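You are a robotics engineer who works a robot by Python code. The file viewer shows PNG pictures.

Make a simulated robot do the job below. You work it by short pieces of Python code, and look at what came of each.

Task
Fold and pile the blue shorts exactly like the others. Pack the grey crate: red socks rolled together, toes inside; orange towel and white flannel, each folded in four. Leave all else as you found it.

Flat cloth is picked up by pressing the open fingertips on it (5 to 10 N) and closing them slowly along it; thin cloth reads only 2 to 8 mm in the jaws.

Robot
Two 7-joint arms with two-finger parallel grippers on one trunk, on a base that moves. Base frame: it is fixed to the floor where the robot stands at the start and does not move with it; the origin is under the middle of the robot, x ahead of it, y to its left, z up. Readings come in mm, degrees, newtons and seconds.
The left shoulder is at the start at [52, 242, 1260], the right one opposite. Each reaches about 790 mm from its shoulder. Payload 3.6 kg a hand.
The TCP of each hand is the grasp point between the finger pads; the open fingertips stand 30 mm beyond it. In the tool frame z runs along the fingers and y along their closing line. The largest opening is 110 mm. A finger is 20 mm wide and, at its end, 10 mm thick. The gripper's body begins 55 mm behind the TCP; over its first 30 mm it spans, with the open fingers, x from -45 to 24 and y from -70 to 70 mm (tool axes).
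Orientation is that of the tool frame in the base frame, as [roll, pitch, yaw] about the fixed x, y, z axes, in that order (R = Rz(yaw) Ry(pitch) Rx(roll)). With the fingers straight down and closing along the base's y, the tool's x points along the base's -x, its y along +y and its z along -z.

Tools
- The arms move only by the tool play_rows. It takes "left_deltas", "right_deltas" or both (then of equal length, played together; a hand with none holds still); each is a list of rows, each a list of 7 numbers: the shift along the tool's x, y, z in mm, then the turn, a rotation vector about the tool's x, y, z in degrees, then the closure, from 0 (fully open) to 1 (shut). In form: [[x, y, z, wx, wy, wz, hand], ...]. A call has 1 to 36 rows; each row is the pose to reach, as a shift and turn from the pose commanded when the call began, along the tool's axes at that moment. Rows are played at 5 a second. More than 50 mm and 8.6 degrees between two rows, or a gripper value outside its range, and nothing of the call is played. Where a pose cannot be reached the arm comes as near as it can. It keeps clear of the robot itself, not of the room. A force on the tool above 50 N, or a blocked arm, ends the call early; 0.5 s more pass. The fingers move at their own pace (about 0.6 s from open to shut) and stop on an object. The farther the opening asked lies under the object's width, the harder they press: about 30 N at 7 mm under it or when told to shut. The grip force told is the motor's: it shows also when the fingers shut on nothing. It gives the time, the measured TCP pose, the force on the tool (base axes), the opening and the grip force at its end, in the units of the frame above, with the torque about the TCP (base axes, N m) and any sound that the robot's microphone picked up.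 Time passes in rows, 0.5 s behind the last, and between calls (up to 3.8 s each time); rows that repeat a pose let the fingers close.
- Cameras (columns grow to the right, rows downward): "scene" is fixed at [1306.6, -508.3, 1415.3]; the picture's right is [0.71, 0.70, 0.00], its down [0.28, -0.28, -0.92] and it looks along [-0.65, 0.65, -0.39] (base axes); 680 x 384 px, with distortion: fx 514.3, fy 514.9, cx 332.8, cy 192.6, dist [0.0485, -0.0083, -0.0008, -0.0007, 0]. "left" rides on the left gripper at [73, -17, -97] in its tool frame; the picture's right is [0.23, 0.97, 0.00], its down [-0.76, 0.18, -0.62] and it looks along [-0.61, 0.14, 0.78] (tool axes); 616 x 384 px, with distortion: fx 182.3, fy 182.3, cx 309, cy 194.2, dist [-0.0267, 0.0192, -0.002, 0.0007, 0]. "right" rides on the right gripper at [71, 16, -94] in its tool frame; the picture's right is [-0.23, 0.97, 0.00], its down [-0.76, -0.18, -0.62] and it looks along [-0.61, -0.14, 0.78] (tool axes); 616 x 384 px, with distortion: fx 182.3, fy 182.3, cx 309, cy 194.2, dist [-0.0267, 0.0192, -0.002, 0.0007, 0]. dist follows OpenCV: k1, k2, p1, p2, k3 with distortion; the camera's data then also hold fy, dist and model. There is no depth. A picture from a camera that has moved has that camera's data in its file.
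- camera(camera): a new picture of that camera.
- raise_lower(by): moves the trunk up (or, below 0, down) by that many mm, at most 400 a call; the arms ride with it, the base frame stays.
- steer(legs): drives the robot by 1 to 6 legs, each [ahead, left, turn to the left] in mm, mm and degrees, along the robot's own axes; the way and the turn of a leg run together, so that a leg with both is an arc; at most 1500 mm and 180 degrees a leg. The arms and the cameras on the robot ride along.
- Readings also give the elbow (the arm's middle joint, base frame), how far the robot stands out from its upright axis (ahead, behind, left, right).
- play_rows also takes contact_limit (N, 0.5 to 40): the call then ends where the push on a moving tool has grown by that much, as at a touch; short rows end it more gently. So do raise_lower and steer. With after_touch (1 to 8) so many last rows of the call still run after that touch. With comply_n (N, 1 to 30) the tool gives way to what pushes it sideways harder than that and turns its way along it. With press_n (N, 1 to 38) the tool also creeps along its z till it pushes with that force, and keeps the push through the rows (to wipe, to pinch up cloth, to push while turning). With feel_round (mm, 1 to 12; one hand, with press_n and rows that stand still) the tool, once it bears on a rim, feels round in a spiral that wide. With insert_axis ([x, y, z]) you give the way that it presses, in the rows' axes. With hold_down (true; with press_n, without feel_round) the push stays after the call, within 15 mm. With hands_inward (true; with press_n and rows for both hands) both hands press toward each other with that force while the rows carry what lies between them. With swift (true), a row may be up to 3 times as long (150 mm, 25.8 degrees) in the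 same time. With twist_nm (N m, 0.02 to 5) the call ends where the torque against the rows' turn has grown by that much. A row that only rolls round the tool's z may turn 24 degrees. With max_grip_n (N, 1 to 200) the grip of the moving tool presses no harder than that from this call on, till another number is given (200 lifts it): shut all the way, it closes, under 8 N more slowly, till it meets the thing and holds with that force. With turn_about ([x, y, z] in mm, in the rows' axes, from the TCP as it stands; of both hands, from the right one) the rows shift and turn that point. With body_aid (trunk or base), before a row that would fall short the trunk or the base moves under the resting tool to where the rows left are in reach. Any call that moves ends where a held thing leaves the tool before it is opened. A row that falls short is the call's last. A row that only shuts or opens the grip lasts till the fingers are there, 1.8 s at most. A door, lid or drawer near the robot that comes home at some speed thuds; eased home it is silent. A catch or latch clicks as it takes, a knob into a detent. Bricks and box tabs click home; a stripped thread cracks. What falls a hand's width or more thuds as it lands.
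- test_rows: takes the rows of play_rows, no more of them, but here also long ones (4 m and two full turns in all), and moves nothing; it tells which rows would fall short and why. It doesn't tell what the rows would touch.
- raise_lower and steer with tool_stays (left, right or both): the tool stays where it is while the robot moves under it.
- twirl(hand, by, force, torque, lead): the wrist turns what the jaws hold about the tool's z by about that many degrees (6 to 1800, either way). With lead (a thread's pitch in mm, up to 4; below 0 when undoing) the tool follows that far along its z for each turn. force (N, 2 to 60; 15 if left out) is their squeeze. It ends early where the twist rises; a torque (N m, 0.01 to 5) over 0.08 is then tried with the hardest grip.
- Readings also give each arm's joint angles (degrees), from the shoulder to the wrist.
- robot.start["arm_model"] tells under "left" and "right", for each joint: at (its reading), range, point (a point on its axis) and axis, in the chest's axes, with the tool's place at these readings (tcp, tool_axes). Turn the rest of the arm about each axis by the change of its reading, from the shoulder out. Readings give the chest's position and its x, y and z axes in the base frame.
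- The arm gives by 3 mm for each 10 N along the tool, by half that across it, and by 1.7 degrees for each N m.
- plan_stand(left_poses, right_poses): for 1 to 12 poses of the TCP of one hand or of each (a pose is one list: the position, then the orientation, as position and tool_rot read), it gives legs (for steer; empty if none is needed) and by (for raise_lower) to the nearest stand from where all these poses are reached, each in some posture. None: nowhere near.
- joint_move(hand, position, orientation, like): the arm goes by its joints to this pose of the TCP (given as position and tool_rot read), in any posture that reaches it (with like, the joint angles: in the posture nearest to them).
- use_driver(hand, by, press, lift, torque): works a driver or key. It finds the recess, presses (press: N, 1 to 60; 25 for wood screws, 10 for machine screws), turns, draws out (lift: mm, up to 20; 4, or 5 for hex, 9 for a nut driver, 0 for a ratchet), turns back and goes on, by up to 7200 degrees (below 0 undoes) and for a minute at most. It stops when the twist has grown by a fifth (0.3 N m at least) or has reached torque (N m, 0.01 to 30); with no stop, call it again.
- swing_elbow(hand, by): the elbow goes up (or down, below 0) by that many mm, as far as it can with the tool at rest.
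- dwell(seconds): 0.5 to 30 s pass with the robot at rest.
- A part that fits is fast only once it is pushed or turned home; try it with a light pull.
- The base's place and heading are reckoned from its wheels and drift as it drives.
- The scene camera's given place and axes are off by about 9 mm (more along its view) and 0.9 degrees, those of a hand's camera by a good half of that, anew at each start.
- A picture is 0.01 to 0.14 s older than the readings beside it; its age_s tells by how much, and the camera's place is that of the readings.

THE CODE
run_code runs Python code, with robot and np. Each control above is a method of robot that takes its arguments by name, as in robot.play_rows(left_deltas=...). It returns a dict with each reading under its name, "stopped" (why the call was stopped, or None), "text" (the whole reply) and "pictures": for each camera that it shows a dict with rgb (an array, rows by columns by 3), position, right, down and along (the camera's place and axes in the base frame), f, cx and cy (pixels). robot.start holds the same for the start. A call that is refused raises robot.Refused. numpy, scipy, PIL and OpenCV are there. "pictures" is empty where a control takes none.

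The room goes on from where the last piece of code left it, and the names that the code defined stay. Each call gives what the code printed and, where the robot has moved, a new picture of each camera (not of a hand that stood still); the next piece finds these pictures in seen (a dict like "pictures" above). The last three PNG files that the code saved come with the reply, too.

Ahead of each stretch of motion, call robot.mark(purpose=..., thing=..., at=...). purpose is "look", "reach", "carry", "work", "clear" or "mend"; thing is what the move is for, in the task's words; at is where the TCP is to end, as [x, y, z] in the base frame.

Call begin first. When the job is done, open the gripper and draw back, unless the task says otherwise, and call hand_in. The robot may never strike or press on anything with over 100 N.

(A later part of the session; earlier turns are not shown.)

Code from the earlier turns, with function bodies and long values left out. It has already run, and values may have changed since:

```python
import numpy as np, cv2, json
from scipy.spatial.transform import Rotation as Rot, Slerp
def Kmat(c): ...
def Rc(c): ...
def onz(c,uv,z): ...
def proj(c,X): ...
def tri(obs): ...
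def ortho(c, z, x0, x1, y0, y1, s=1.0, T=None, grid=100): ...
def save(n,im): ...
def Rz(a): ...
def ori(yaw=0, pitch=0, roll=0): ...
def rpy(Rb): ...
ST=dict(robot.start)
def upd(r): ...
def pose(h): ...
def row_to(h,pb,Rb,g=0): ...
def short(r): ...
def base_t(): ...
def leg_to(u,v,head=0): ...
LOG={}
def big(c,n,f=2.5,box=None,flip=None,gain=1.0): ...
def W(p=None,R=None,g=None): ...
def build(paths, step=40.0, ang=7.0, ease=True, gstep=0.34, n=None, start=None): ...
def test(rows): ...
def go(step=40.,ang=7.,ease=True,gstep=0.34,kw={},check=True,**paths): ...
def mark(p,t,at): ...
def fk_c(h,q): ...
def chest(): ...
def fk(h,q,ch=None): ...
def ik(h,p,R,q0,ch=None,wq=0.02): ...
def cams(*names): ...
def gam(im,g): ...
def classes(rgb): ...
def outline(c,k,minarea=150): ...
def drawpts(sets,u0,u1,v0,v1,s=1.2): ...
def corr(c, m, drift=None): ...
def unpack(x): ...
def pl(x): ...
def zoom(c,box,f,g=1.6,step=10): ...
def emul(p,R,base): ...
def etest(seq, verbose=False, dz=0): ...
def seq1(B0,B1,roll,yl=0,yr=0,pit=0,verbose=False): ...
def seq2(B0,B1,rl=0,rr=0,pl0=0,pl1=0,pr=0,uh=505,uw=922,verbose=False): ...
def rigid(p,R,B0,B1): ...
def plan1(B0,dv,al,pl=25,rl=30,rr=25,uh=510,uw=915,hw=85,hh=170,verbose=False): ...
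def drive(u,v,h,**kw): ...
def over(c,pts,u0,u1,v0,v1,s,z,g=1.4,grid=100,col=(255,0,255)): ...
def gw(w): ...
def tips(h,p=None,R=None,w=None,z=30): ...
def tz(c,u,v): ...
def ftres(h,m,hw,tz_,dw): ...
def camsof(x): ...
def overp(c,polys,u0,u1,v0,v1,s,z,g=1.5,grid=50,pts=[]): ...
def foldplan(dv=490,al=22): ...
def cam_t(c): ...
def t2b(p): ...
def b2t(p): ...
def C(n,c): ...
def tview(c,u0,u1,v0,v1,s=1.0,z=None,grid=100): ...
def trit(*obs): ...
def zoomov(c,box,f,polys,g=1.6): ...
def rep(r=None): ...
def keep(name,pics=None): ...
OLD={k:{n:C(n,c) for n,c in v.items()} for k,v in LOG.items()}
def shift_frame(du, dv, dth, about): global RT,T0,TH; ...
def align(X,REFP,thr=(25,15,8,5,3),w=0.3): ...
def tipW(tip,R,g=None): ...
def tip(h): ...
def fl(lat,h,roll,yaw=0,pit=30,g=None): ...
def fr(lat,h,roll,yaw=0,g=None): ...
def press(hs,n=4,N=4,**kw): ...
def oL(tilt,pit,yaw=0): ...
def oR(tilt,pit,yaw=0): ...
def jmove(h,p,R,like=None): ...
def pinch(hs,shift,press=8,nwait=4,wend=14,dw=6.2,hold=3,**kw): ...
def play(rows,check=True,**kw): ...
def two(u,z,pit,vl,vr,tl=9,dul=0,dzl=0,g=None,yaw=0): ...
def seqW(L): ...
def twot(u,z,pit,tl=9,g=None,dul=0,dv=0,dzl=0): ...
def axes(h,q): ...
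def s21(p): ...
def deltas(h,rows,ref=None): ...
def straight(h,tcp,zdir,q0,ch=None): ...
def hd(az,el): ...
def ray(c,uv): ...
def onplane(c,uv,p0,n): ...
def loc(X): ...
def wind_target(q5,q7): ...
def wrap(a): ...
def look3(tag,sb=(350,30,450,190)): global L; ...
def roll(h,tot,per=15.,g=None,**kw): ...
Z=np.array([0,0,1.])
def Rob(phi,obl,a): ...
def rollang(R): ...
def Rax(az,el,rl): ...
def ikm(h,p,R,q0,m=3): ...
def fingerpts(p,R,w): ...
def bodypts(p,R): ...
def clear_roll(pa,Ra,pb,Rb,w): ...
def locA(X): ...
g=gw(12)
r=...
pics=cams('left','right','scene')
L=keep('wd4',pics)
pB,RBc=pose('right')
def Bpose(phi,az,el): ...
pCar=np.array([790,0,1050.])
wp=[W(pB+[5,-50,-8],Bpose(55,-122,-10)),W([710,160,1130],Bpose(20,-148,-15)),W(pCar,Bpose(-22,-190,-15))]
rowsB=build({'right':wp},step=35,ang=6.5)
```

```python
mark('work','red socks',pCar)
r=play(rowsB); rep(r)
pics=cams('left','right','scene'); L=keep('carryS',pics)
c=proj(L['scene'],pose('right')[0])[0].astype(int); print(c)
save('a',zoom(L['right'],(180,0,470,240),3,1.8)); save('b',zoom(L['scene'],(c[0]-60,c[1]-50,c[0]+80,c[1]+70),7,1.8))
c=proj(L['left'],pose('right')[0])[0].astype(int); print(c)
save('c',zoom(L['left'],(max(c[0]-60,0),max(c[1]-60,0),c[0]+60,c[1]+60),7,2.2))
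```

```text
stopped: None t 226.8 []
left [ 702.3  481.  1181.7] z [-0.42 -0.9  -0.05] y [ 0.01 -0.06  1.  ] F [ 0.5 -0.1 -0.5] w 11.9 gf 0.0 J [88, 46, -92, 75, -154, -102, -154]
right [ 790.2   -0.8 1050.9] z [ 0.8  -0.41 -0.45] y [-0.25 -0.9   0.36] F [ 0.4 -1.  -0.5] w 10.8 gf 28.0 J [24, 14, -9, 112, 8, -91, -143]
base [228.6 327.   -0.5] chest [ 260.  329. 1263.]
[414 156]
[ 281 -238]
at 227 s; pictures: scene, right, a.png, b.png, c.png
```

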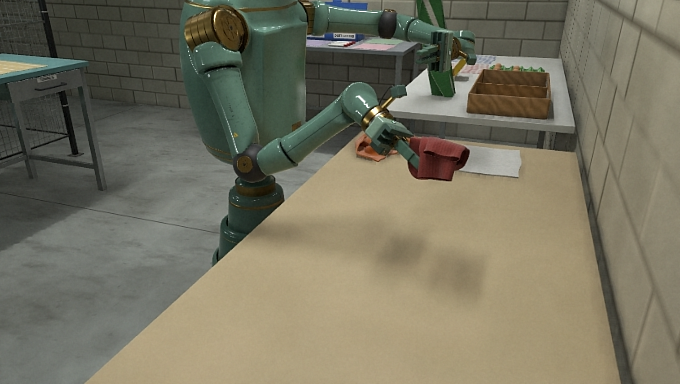

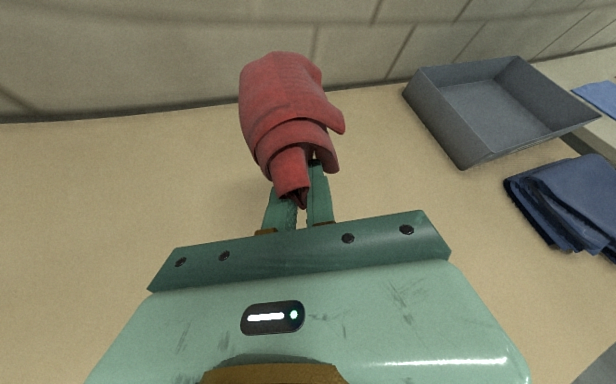

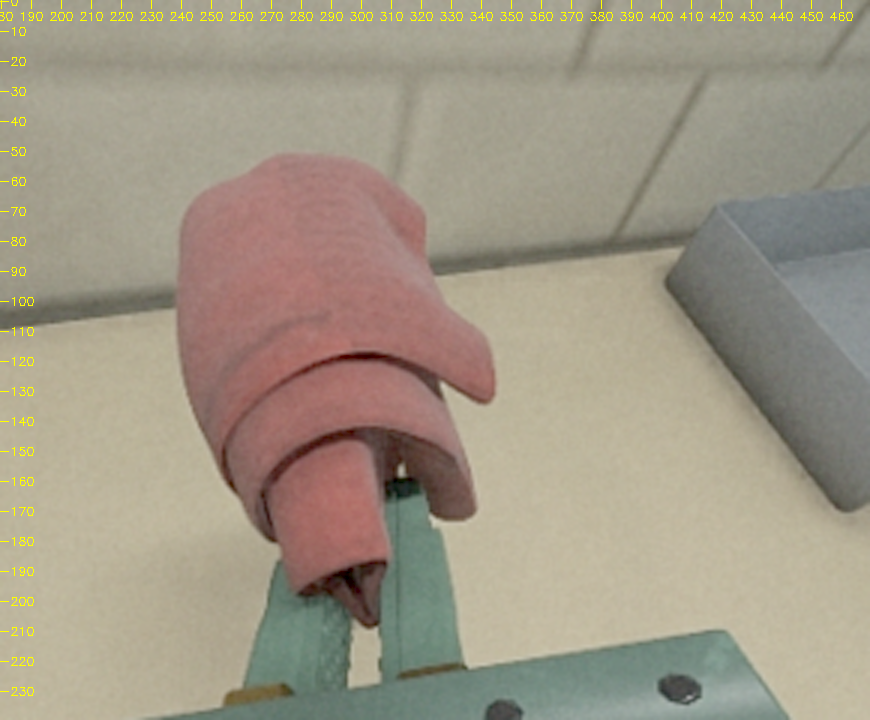

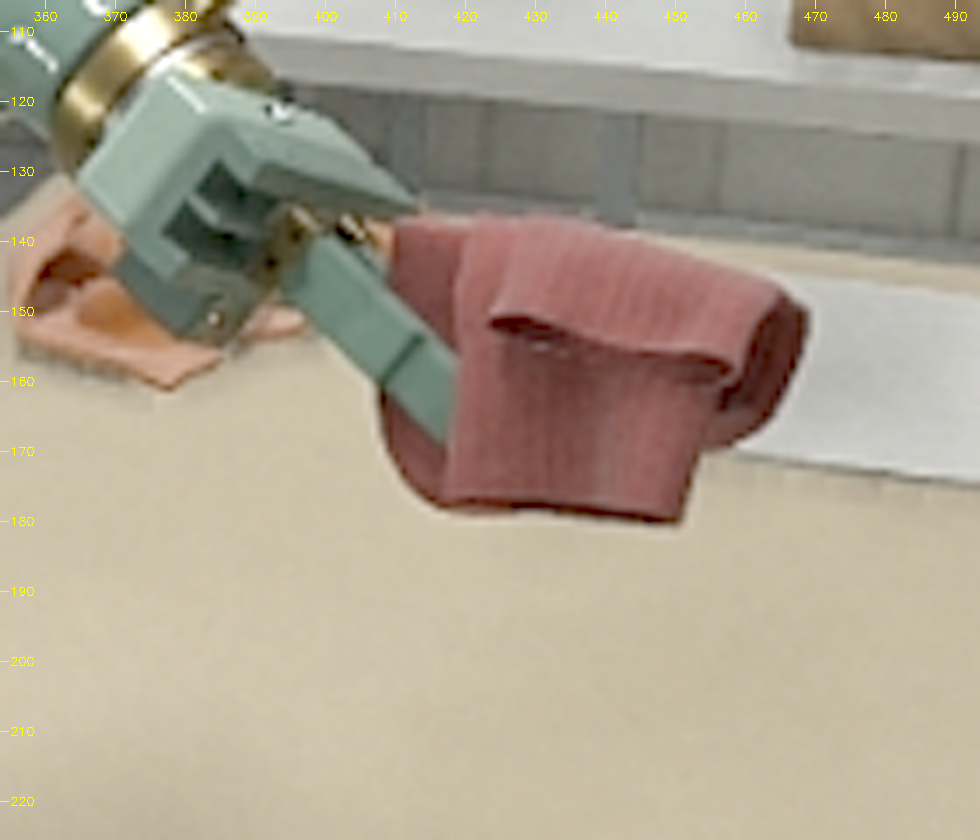

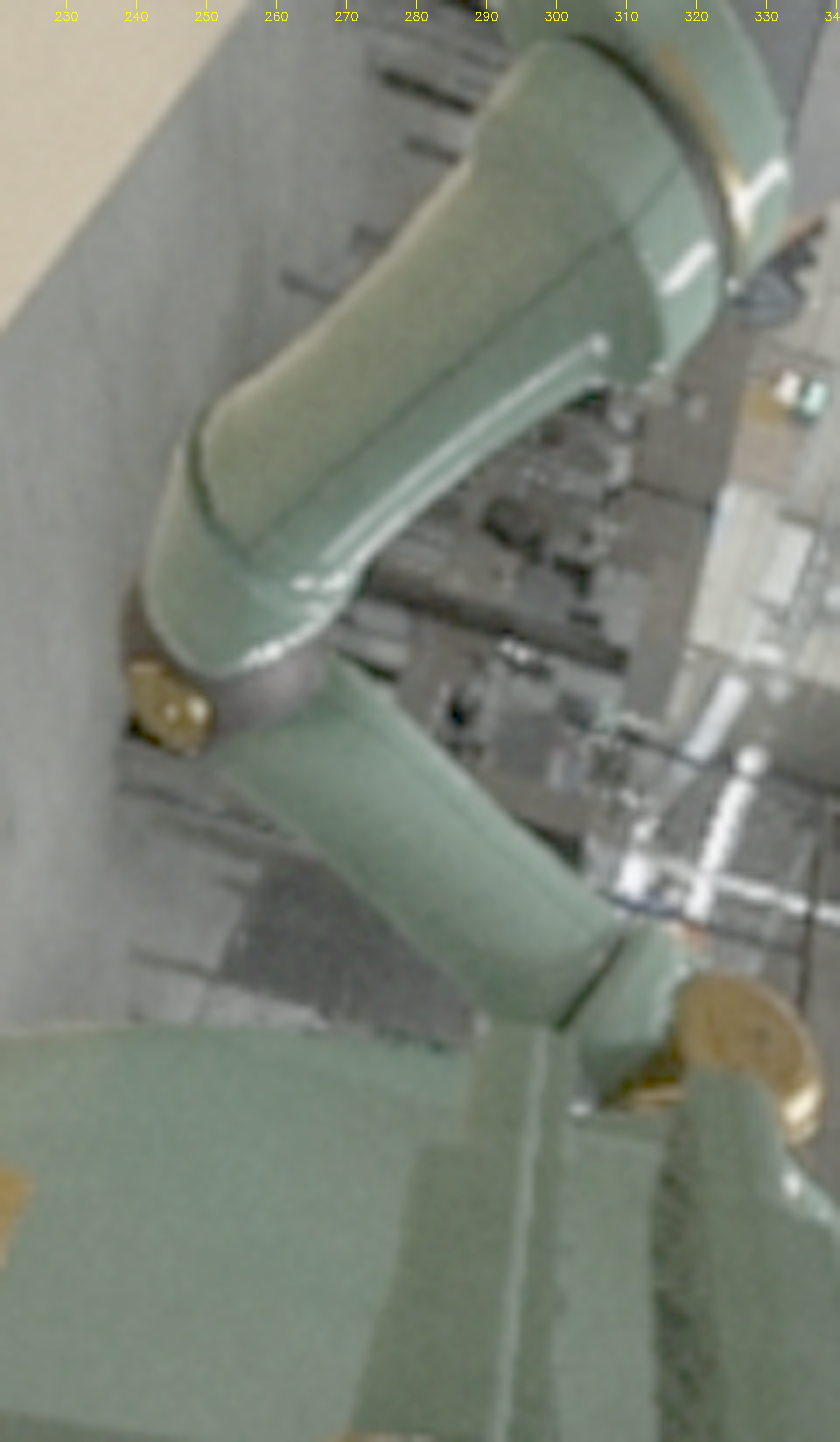

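```python
pLr=np.array([650,520,1060.]); RLr=ori(-70,0,0)
q,err=ikm('left',pLr,RLr,np.array([55,30,-70,100,90,-105,20.])); print(q.round(0),err)
mark('clear','red socks',pLr)
r=jmove('left',pLr,RLr,q); rep(r)
pics=cams('left','right','scene'); L=keep('towel0',pics)
save('a',zoom(L['left'],(0,0,616,384),2,1.4))
```

```text
[  82.   46.  -76.  115.  125. -121.   39.] 0.0027917170935655372
stopped: None t 232.9 []
left [ 650.3  519.7 1059.2] z [-0.  0. -1.] y [ 0.94  0.34 -0.  ] F [-0.3 -0.3 -0.3] w 11.9 gf 0.0 J [83, 46, -78, 115, 125, -120, 39]
right [ 790.    -0.7 1050.6] z [ 0.8  -0.4  -0.45] y [-0.25 -0.9   0.36] F [ 0.7 -1.  -0.7] w 10.6 gf 27.7 J [24, 14, -9, 113, 8, -91, -143]
base [228.6 327.   -0.5] chest [ 260.  329. 1262.]
at 233 s; pictures: scene, left, a.png
```

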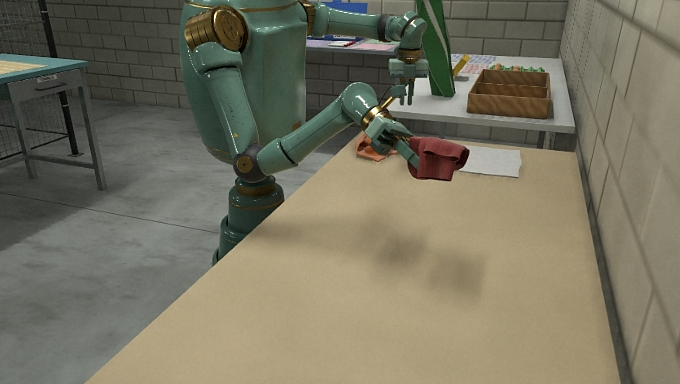

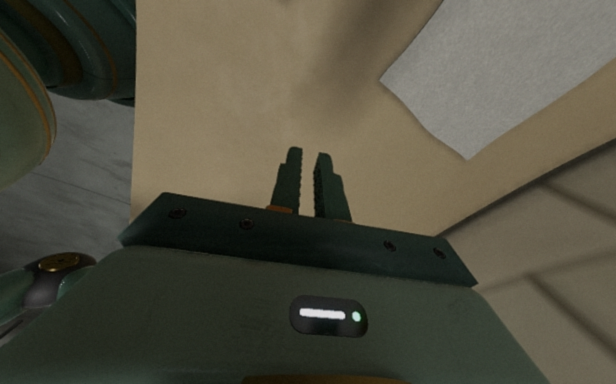

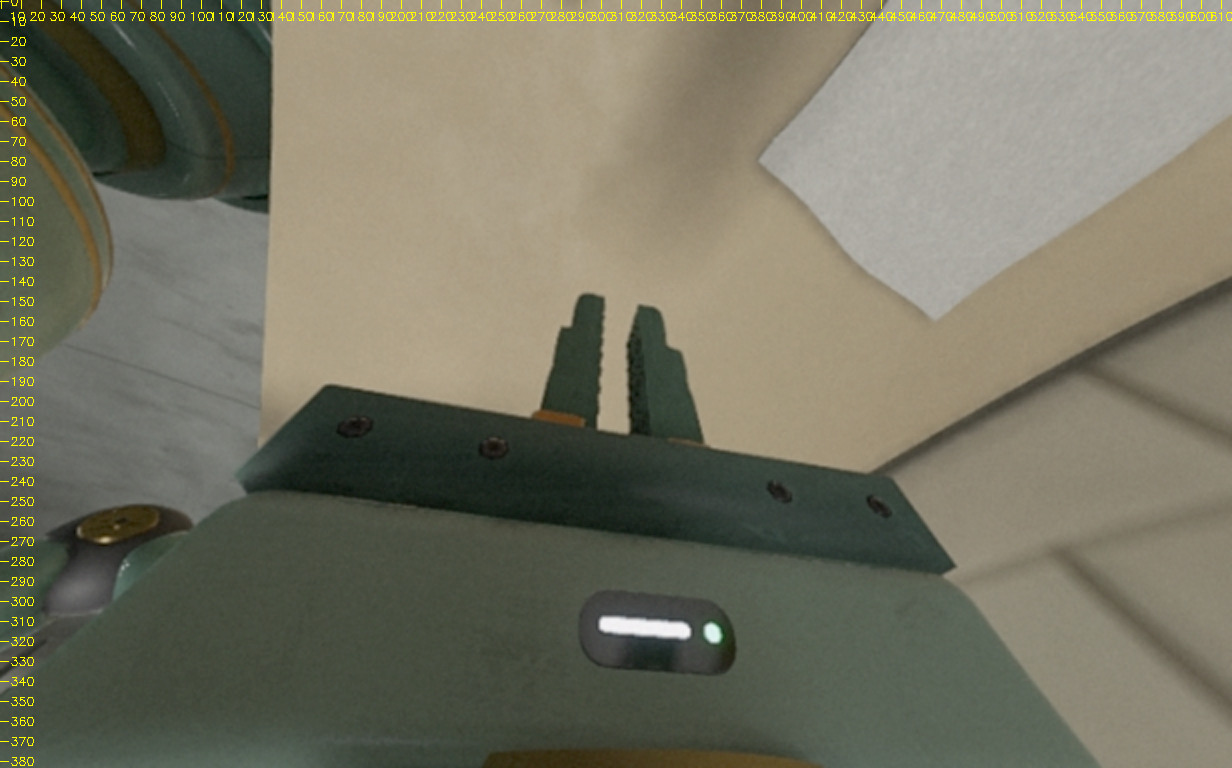

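```python
print(b2t(ST['right_elbow']).round(0))
mark('carry','red socks',[877,-786,1050])
r=drive(246,-620,15); rep(r)
pics=cams('left','right','scene'); L=keep('crate0',pics)
save('a',zoom(L['right'],(0,0,616,384),2,1.4)); save('b',zoom(L['left'],(0,0,616,384),2,1.4))
```

```text
[401.  17. 982.]
leg [-102.6 -944.5   15.5]
stopped: None t 239.1 []
left [ 598.7 -313.9 1059.6] z [-0.  0. -1.] y [ 0.81  0.59 -0.  ] F [ 0.1 -0.2 -0.4] w 11.9 gf 0.0 J [83, 46, -78, 115, 125, -120, 39]
right [ 878.3 -774.5 1050.7] z [ 0.88 -0.17 -0.45] y [ 0.   -0.93  0.36] F [ 0.7 -0.8 -0.8] w 10.6 gf 27.6 J [24, 14, -9, 113, 8, -91, -143]
base [ 243.6 -617.3   15.7] chest [ 278. -606. 1262.]
at 239 s; pictures: scene, right, left, a.png, b.png
```

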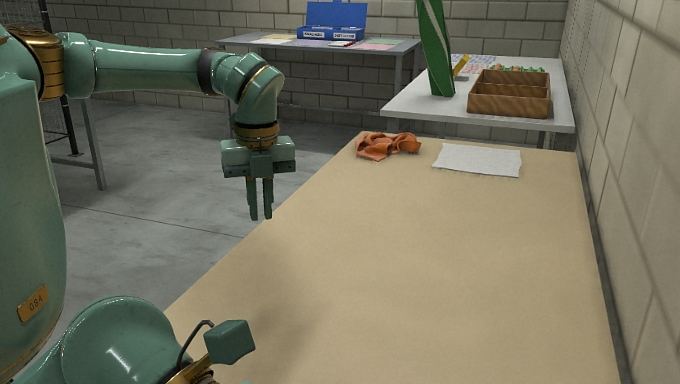

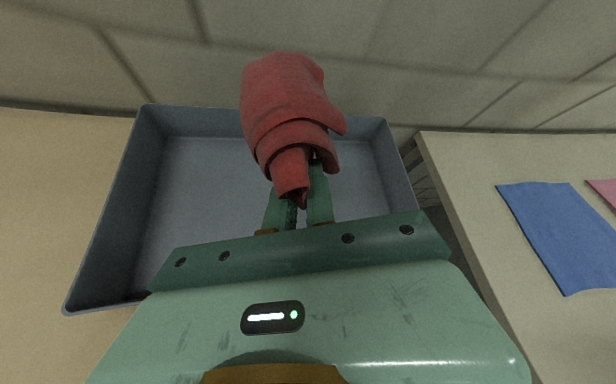

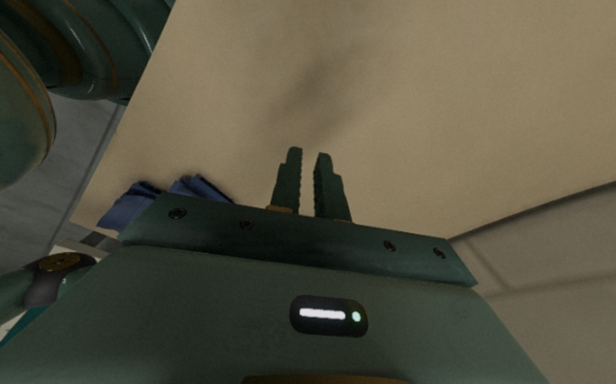

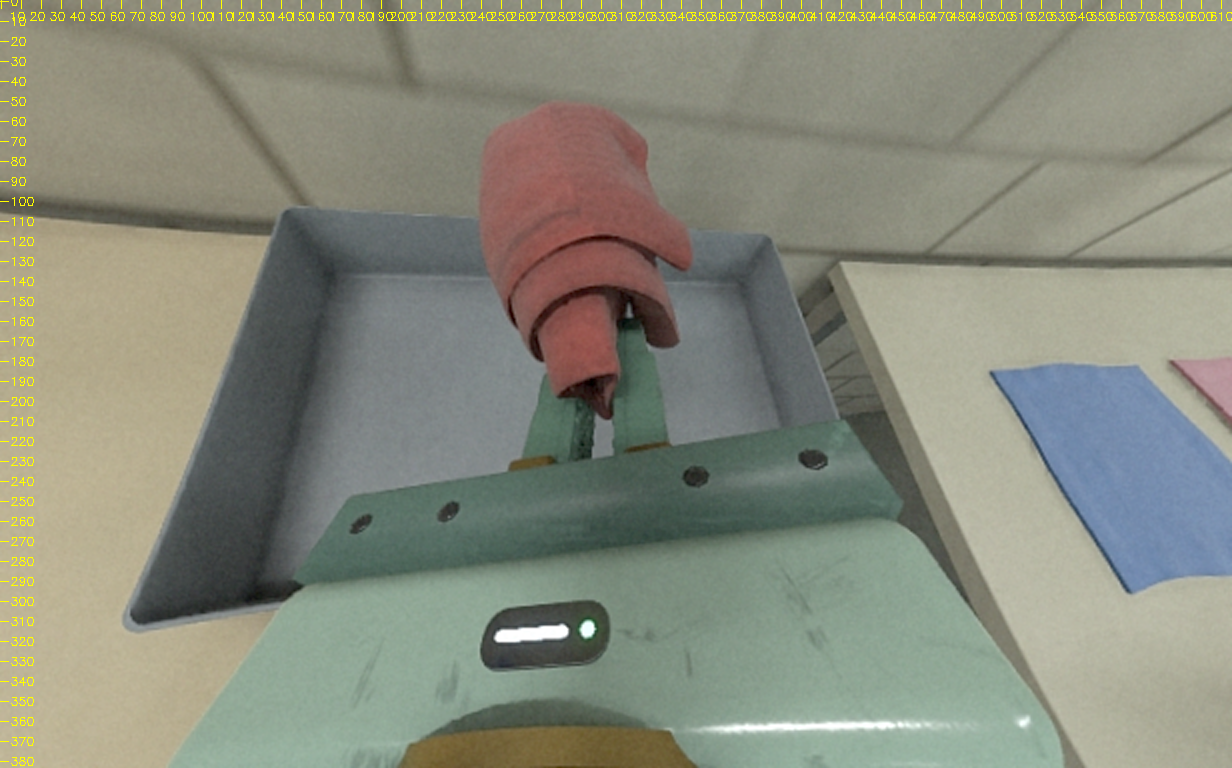

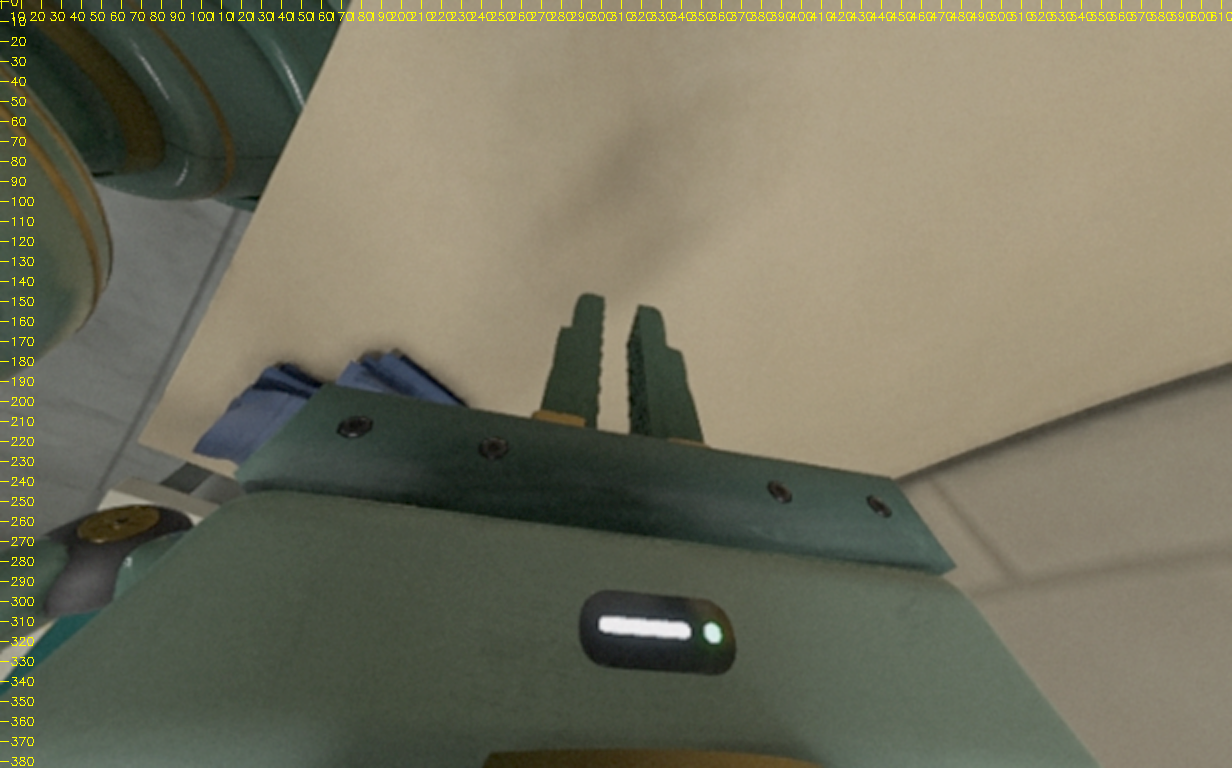

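```python
cr=L['right']; c0=LOG['carryS']['right']
for nm,a,b in [('farL rim',(141,104),(418,67)),('farR rim',(385,117),(519,56)),('nearL rim',(61,312),(462,170))]:
    print(nm,trit((cr,a),(c0,b)))
for z in (885,895,905):
    print(z,onz(cr,[(141,104),(385,117),(61,312),(100,207),(145,304),(417,208),(402,165)],z).round(0)[:,:2].tolist())
print('floor',onz(cr,[(166,137),(371,142),(127,296),(391,214)],806).round(0).tolist())
# roll in B frame from scene view
cs0=LOG['carryS']['scene']; cr0=LOG['carryS']['right']
pB0=pCar; RB0=Bpose(-22,-190,-15); aB=hd(-190,-15); eB=np.cross(Z,aB)/np.linalg.norm(np.cross(Z,aB)); uB=np.cross(aB,eB)
for nm,a,b in [('longcuff near',(337,171),(417,178)),('shortcuff near',(343,133),(423.5,151)),('endtop',(290,190),(410,138))]:
    X,e=trit((cr0,a),(cs0,b)); d=X-pB0; print(nm,np.round([d@aB,d@eB,d@uB]),e)
for px,o in [((451,180),35),((469,150),0),((455,170),0),((412,176),0),((408,165),0),((430,136),0)]:
    X=onplane(cs0,[px],pB0+o*eB,eB)[0]; d=X-pB0; print(px,np.round([d@aB,d@eB,d@uB]))
print(proj(cs0,np.array(tips('right',pB0,RB0,10.8)).reshape(-1,3)).round(0).tolist())
```

```text
farL rim (array([1131.4, -524.5,  891.9]), [[0.4, 1.0], [0.1, -0.7]])
farR rim (array([ 1129.3, -1010.6,   890.4]), [[-0.4, 3.1], [0.8, -2.3]])
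nearL rim (array([ 809.8, -482.7,  837.9]), [[-1.1, 3.1], [-0.9, -1.1]])
885 [[1142.0, -518.0], [1145.0, -1020.0], [815.0, -521.0], [939.0, -515.0], [810.0, -598.0], [916.0, -1019.0], [1011.0, -1019.0]]
895 [[1131.0, -526.0], [1134.0, -1010.0], [815.0, -530.0], [935.0, -523.0], [810.0, -603.0], [913.0, -1010.0], [1004.0, -1010.0]]
905 [[1119.0, -534.0], [1123.0, -1001.0], [816.0, -538.0], [931.0, -532.0], [811.0, -609.0], [909.0, -1001.0], [998.0, -1001.0]]
floor [[1134.0, -521.0, 806.0], [1136.0, -1021.0, 806.0], [820.0, -527.0, 806.0], [930.0, -1018.0, 806.0]]
longcuff near [-21.  46. -32.] [[1.0, 1.6], [0.9, -0.2]]
shortcuff near [-37.  33.  18.] [[0.0, 0.0], [0.0, -0.0]]
endtop [  4. -11.  37.] [[2.2, 3.4], [1.0, -0.3]]
(451, 180) [-82.  35. -43.]
(469, 150) [-113.   -0.    3.]
(455, 170) [-80.  -0. -35.]
(412, 176) [ 12.  -0. -41.]
(408, 165) [ 17.  -0. -17.]
(430, 136) [-41.  -0.  38.]
[[420.0, 170.0], [426.0, 162.0], [424.0, 162.0], [418.0, 169.0], [422.0, 170.0], [428.0, 163.0], [430.0, 163.0], [424.0, 170.0]]
at 239 s; pictures: none, as the robot has not moved
```

```python
R1=Bpose(-14,-180,-8); R2=Bpose(-8,-180,-2)
p1=np.array([958,-880,950.]); p2=np.array([962,-902,872.])
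rows=build({'right':[W(p1,R1),W(p2,R2)]},step=30)
print(len(rows['right']),test(rows))
pf=np.array([962,-935,843.]); B=bodypts(pf,R2); print(B.min(0).round(),B.max(0).round())
mark('carry','red socks',pf)
r=play(rows); rep(r)
pics=cams('right'); L=keep('crate1',pics)
save('a',zoom(L['right'],(100,0,500,260),3,1.6))
print(b2t(ST['right_elbow']).round(0))
```

```text
10 every row is in reach
[  869. -1003.   838.] [ 942. -855.  959.]
stopped: None t 241.8 []
left [ 598.6 -314.4 1059.8] z [-0.  0. -1.] y [ 0.81  0.59 -0.  ] F [ 0.1  0.2 -0.5] w 11.9 gf 0.1 J [83, 46, -78, 115, 125, -120, 39]
right [ 962.2 -902.6  871.2] z [ 0.73 -0.1  -0.67] y [-0.   -0.99  0.14] F [ 0.5 -0.5 -0.4] w 10.6 gf 27.9 J [30, 26, -5, 67, 22, -55, -151]
base [ 243.6 -617.2   15.7] chest [ 277. -606. 1262.]
[ 536. -923. 1016.]
at 242 s; pictures: scene, right, a.png
```

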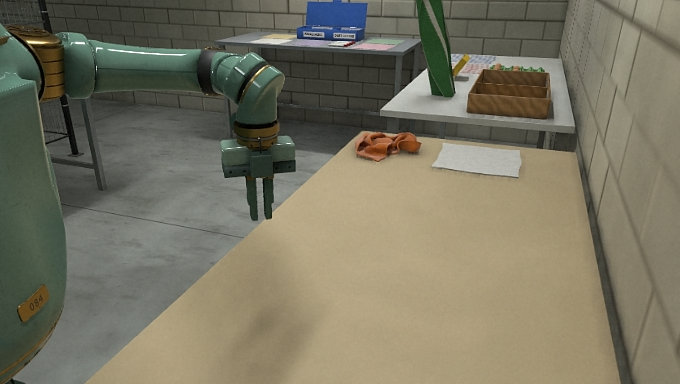

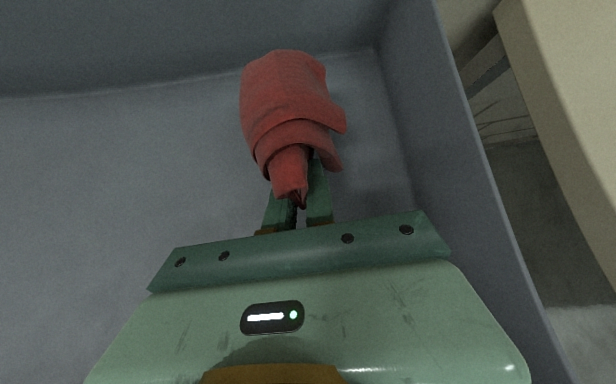

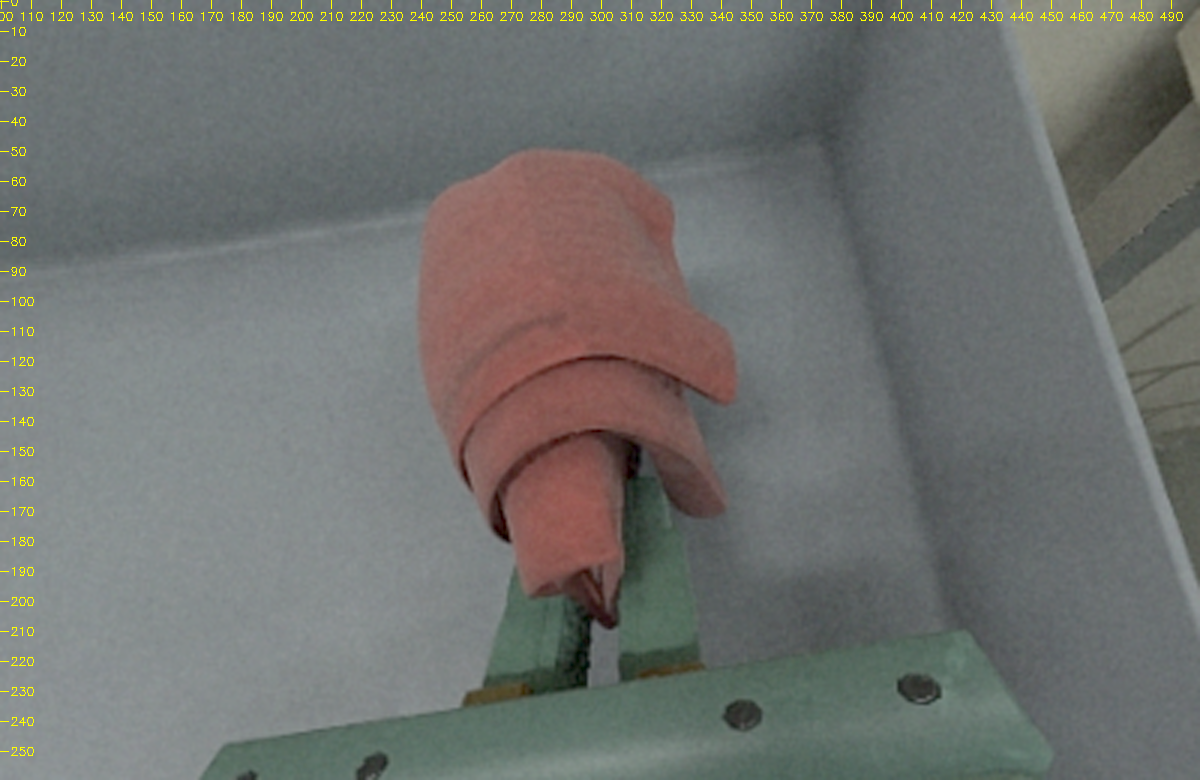

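```python
cr=L['right']
print(onz(cr,[(376,50),(412,195),(110,90)],807).round(0).tolist(), onz(cr,[(434,0),(497,215)],893).round(0).tolist())
pf=np.array([962,-922,841.])
r=go(step=9,right=[W([962,-901,853],R2),W([962,-912,845],R2),W(pf,R2)],kw=dict(contact_limit=5)); rep(r)
pics=cams('right'); L=keep('crate2',pics)
save('a',zoom(L['right'],(180,20,440,240),4,1.8))
```

```text
[[1134.0, -1017.0, 807.0], [953.0, -1015.0, 807.0], [1139.0, -686.0, 807.0]] [[1078.0, -1016.0, 893.0], [928.0, -1012.0, 893.0]]
stopped: None t 244.9 []
left [ 598.7 -314.5 1059.9] z [-0.  0. -1.] y [ 0.81  0.59 -0.  ] F [-0.2 -0.4 -0.2] w 11.9 gf 0.0 J [83, 46, -78, 115, 125, -120, 39]
right [ 961.9 -922.2  841.2] z [ 0.73 -0.1  -0.67] y [-0.01 -0.99  0.14] F [ 0.7 -0.2 -0.2] w 10.6 gf 27.6 J [30, 29, -10, 60, 22, -46, -152]
base [ 243.6 -617.1   15.7] chest [ 277. -606. 1263.]
at 245 s; pictures: scene, right, a.png
```

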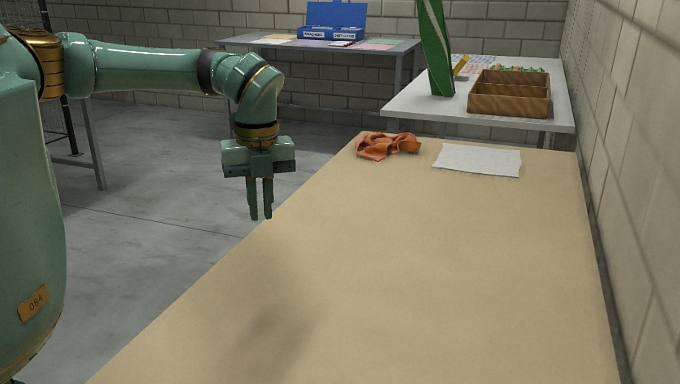

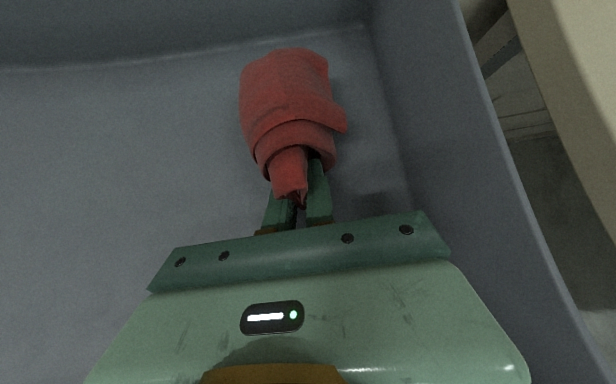

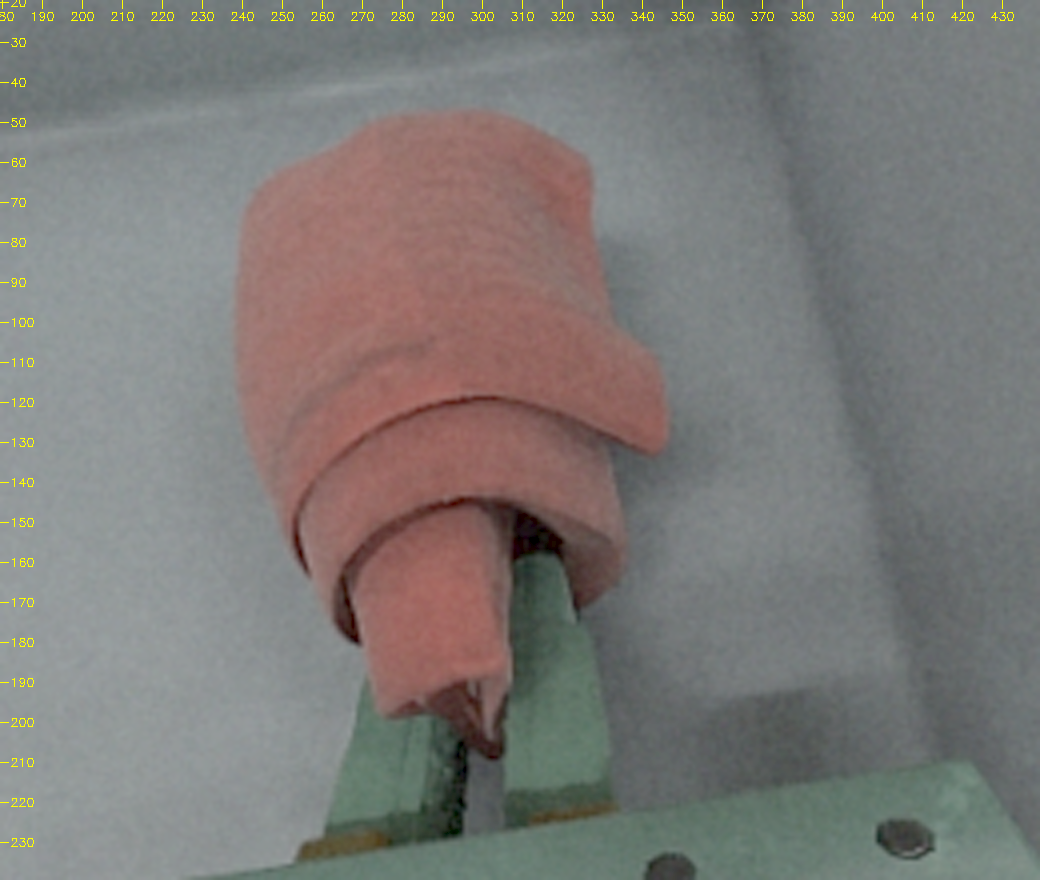

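```python
pf2=np.array([962,-929,839.5]); zb=R2[:,2]
mark('clear','red socks',pf2+[-70,0,110])
rows={'right':[(pf2*0.5+pf*0.5,R2,1.0),(pf2,R2,1.0),(pf2,R2,gw(18)),(pf2,R2,gw(26)),(pf2,R2,gw(32)),(pf2+[-6,0,2],R2,gw(34)),(pf2+[-14,0,6],R2,gw(36)),(pf2+[-24,0,14],R2,gw(38)),(pf2+[-34,0,26],R2,gw(40)),(pf2+[-44,2,44],R2,gw(40)),(pf2+[-52,5,68],R2,gw(40)),(pf2+[-56,8,88],R2,gw(40))]}
r=play(rows); rep(r)
pics=cams('right'); L=keep('crate3',pics)
save('a',zoom(L['right'],(200,40,420,240),5,1.8))
```

```text
stopped: None t 247.9 []
left [ 598.7 -314.3 1059.8] z [-0.  0. -1.] y [ 0.81  0.59 -0.  ] F [-0.  -0.1 -0.4] w 11.9 gf 0.0 J [83, 46, -78, 115, 125, -120, 39]
right [ 906.  -921.8  928.6] z [ 0.73 -0.1  -0.68] y [-0.   -0.99  0.14] F [ 0.5 -0.6 -0.1] w 40.0 gf 0.1 J [18, 34, -2, 92, 33, -72, -142]
base [ 243.6 -617.2   15.7] chest [ 278. -607. 1262.]
at 248 s; pictures: scene, right, a.png
```

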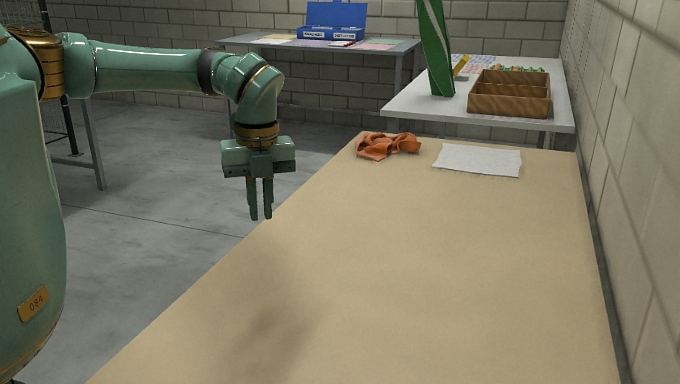

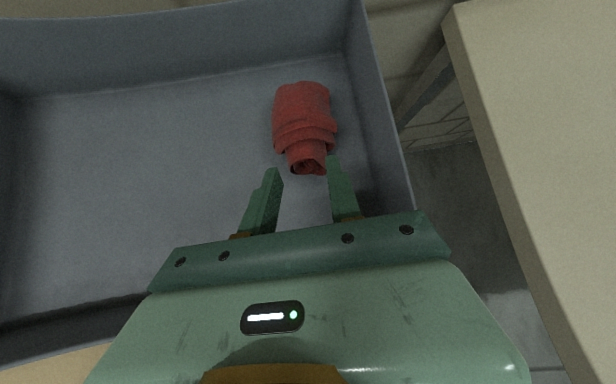

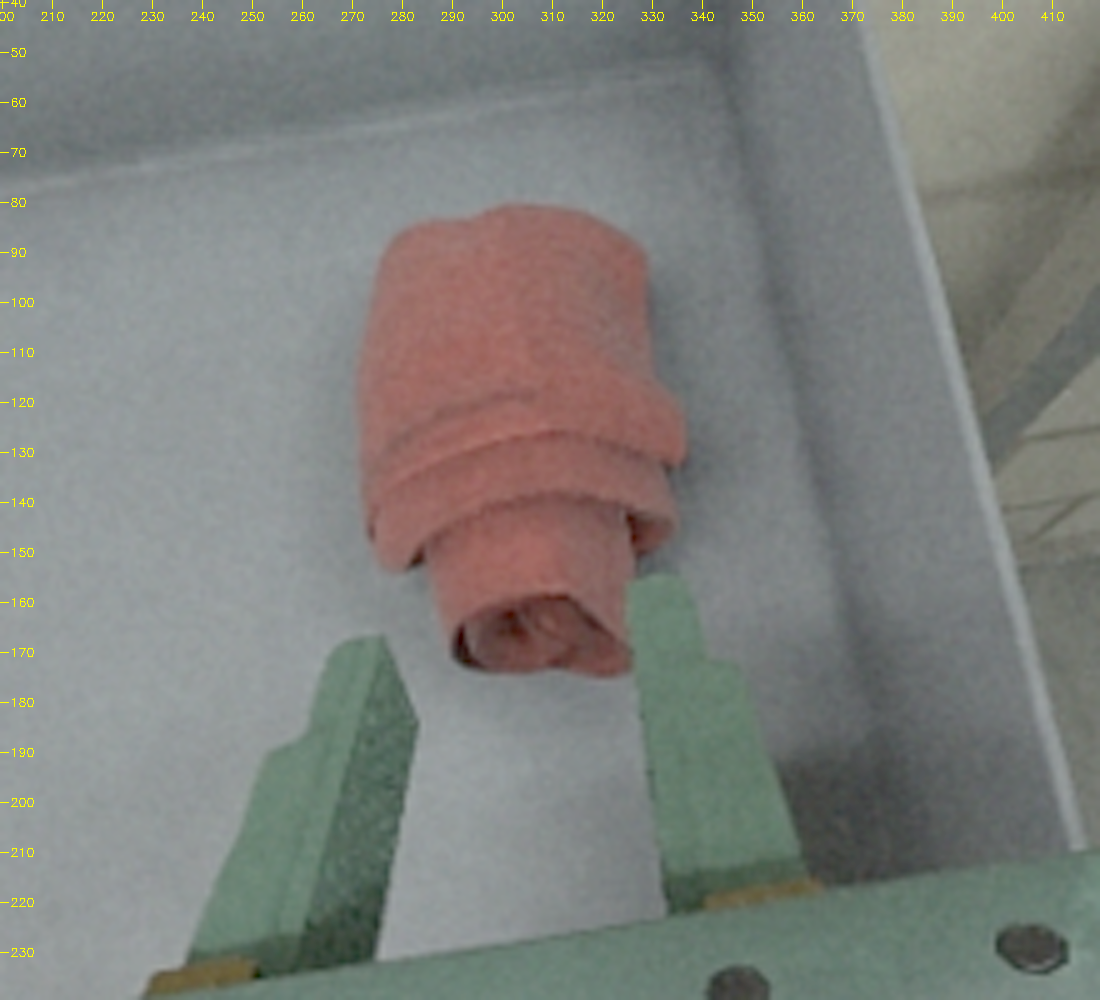

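```python
cr=L['right']; SOCK=onz(cr,[(305,168),(303,84),(272,120),(336,127)],832); print(SOCK.round(0).tolist())
print('crate floor',onz(cr,[(345,53),(25,97),(15,325),(376,190)],807).round(0).tolist())
cs=keep('s',cams('scene'))['scene']
save('a',zoom(cs,(345,120,435,170),12,1.5))
for D in (LOG,OLD):
  for k,v in D.items():
    for n,c in v.items():
        if n=='scene': continue
        q=proj(c,[[550,750,820]])[0]
        d=np.linalg.norm(np.array(c['position'])-[550,750,820])
        if 20<q[0]<600 and 10<q[1]<230 and d<750: print(k,n,q.round(),round(d),np.round(c['position']))
```

```text
[[954.0, -927.0, 832.0], [1075.0, -942.0, 832.0], [1028.0, -893.0, 832.0], [1003.0, -976.0, 832.0]]
crate floor [[1137.0, -1018.0, 807.0], [1141.0, -521.0, 807.0], [819.0, -538.0, 807.0], [914.0, -1019.0, 807.0]]
start left [432. 224.] 545 [ 288.  378. 1122.]
a35 left [507. 188.] 304 [525. 486. 969.]
a36 left [472. 174.] 301 [511. 505. 990.]
sockLift right [322. 228.] 739 [ 714.  217. 1305.]
sockIn right [319. 216.] 699 [ 690.  274. 1313.]
sockA right [319. 216.] 699 [ 690.  274. 1313.]
wind5 right [412.  44.] 714 [ 730.  171. 1197.]
clampPre right [421.  60.] 660 [ 743.  243. 1195.]
clamp right [424.  59.] 659 [ 743.  243. 1194.]
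wd1 right [421.  60.] 659 [ 744.  242. 1192.]
wd2 right [422.  61.] 656 [ 746.  246. 1192.]
wd3 right [422.  62.] 655 [ 746.  247. 1192.]
wd4 right [422.  61.] 655 [ 746.  247. 1192.]
at 248 s; pictures: a.png
```

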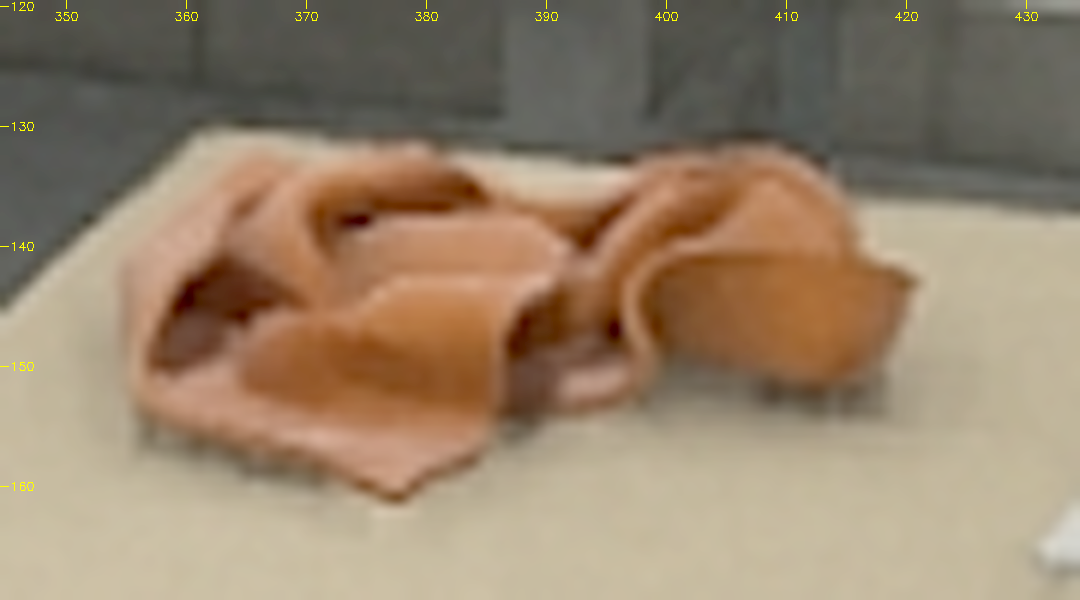

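```python
def getc(k,n): return (LOG.get(k) or OLD.get(k))[n]
save('a',zoom(getc('a36','left'),(390,80,570,260),6,1.5))
save('b',zoom(getc('wd3','right'),(380,0,480,125),8,1.5))
save('c',zoom(getc('wind5','right'),(365,0,465,110),8,1.5))
```

```text
at 248 s; pictures: a.png, b.png, c.png
```

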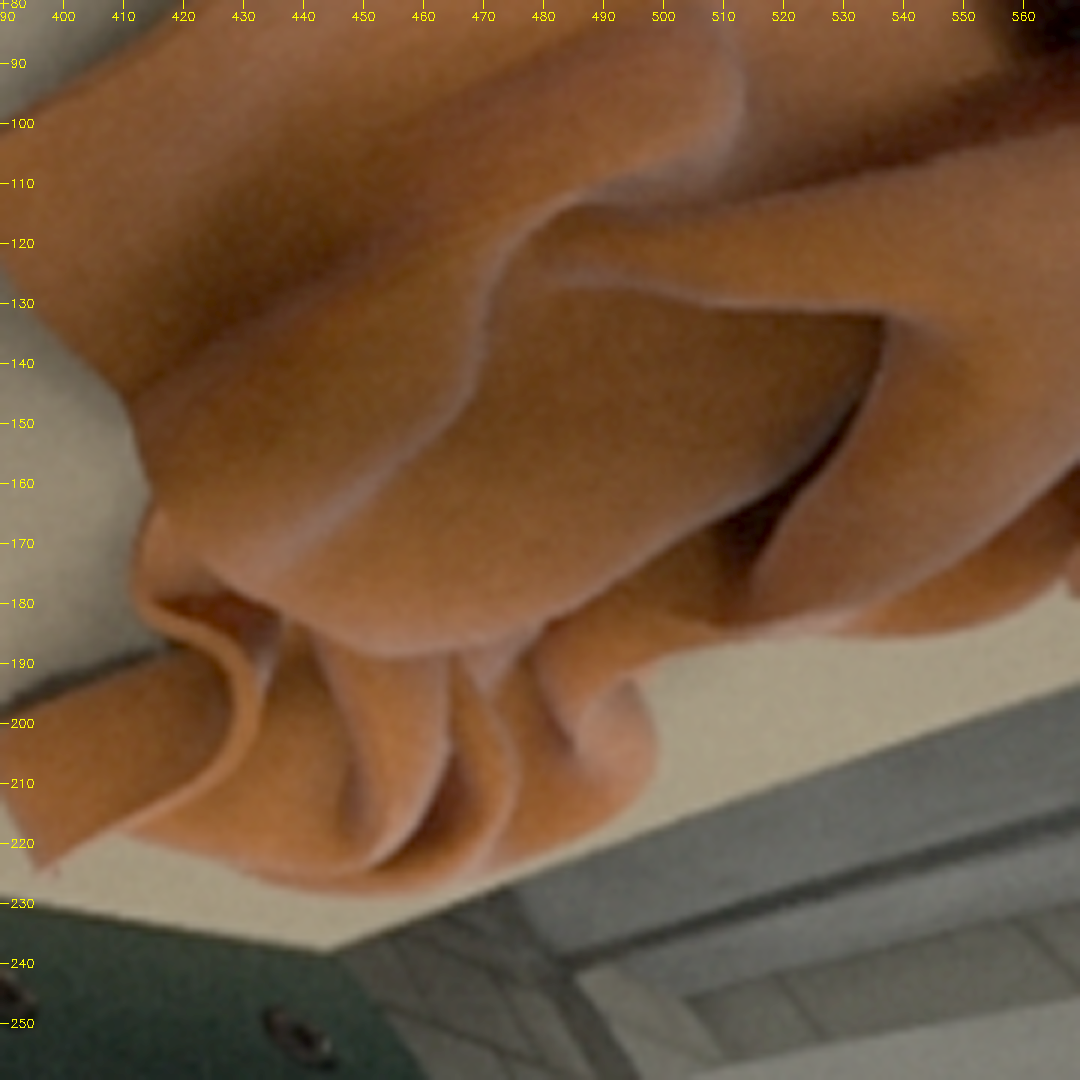

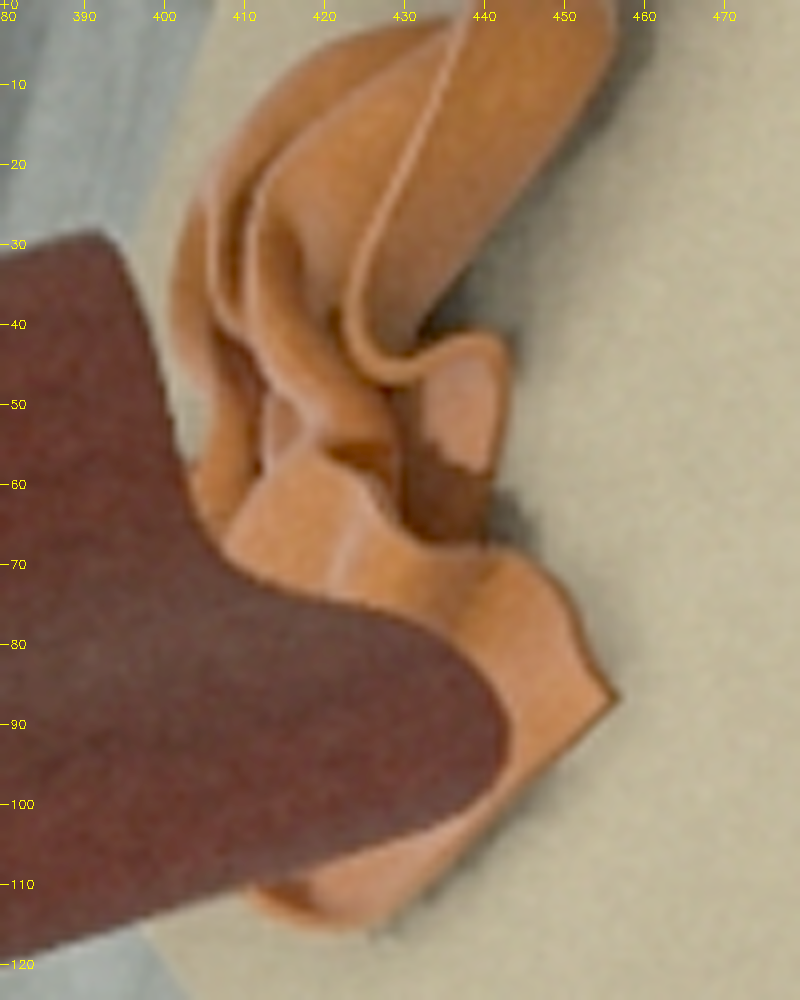

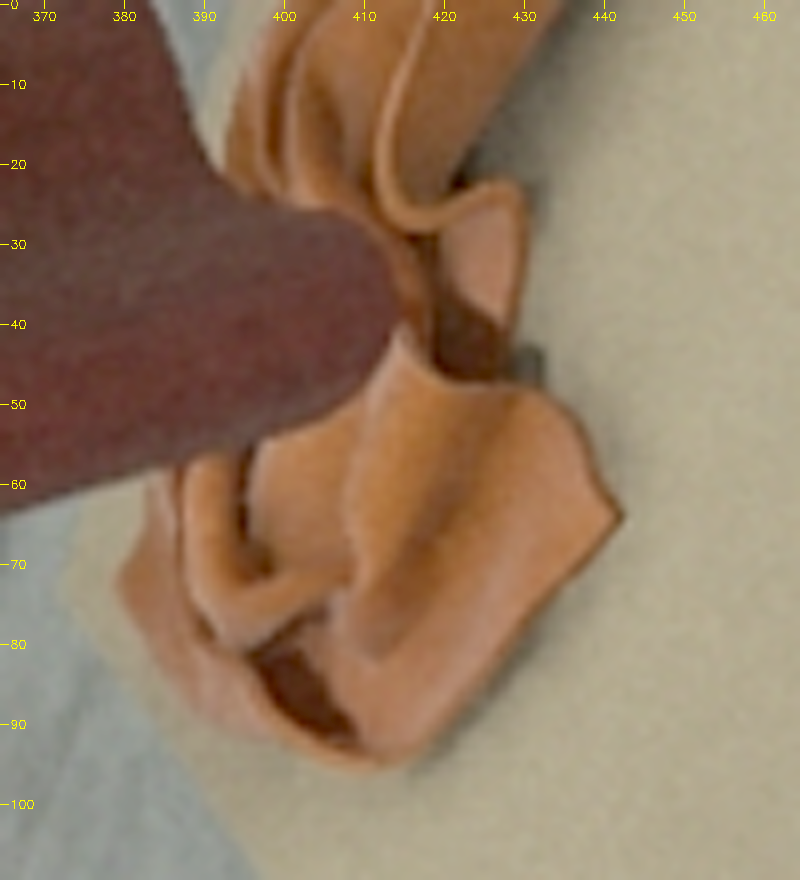

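```python
BT=(238,515,0)
pR_,RR_=emul(np.array([565,545,1060.]),ori(90),BT); pL_,RL_=emul(np.array([690,800,1050.]),ori(-150),BT)
pr,Rr=pose('right'); sR=Slerp([0,1],Rot.from_matrix([Rr,RR_]))
rows=build({'right':[W(pr+[-70,40,80],sR(.25).as_matrix()),W(pR_,RR_,gw(46))],'left':[W(pose('left')[0]*.75+pL_*.25,ori(-54-20)),W(pL_,RL_,gw(36))]},step=45,ang=8)
print(len(rows['right']),pR_.round(),pL_.round(),test(rows))
```

```text
15 [ 550. -500. 1060.] [ 602. -220. 1050.] every row is in reach
at 248 s; pictures: scene
```

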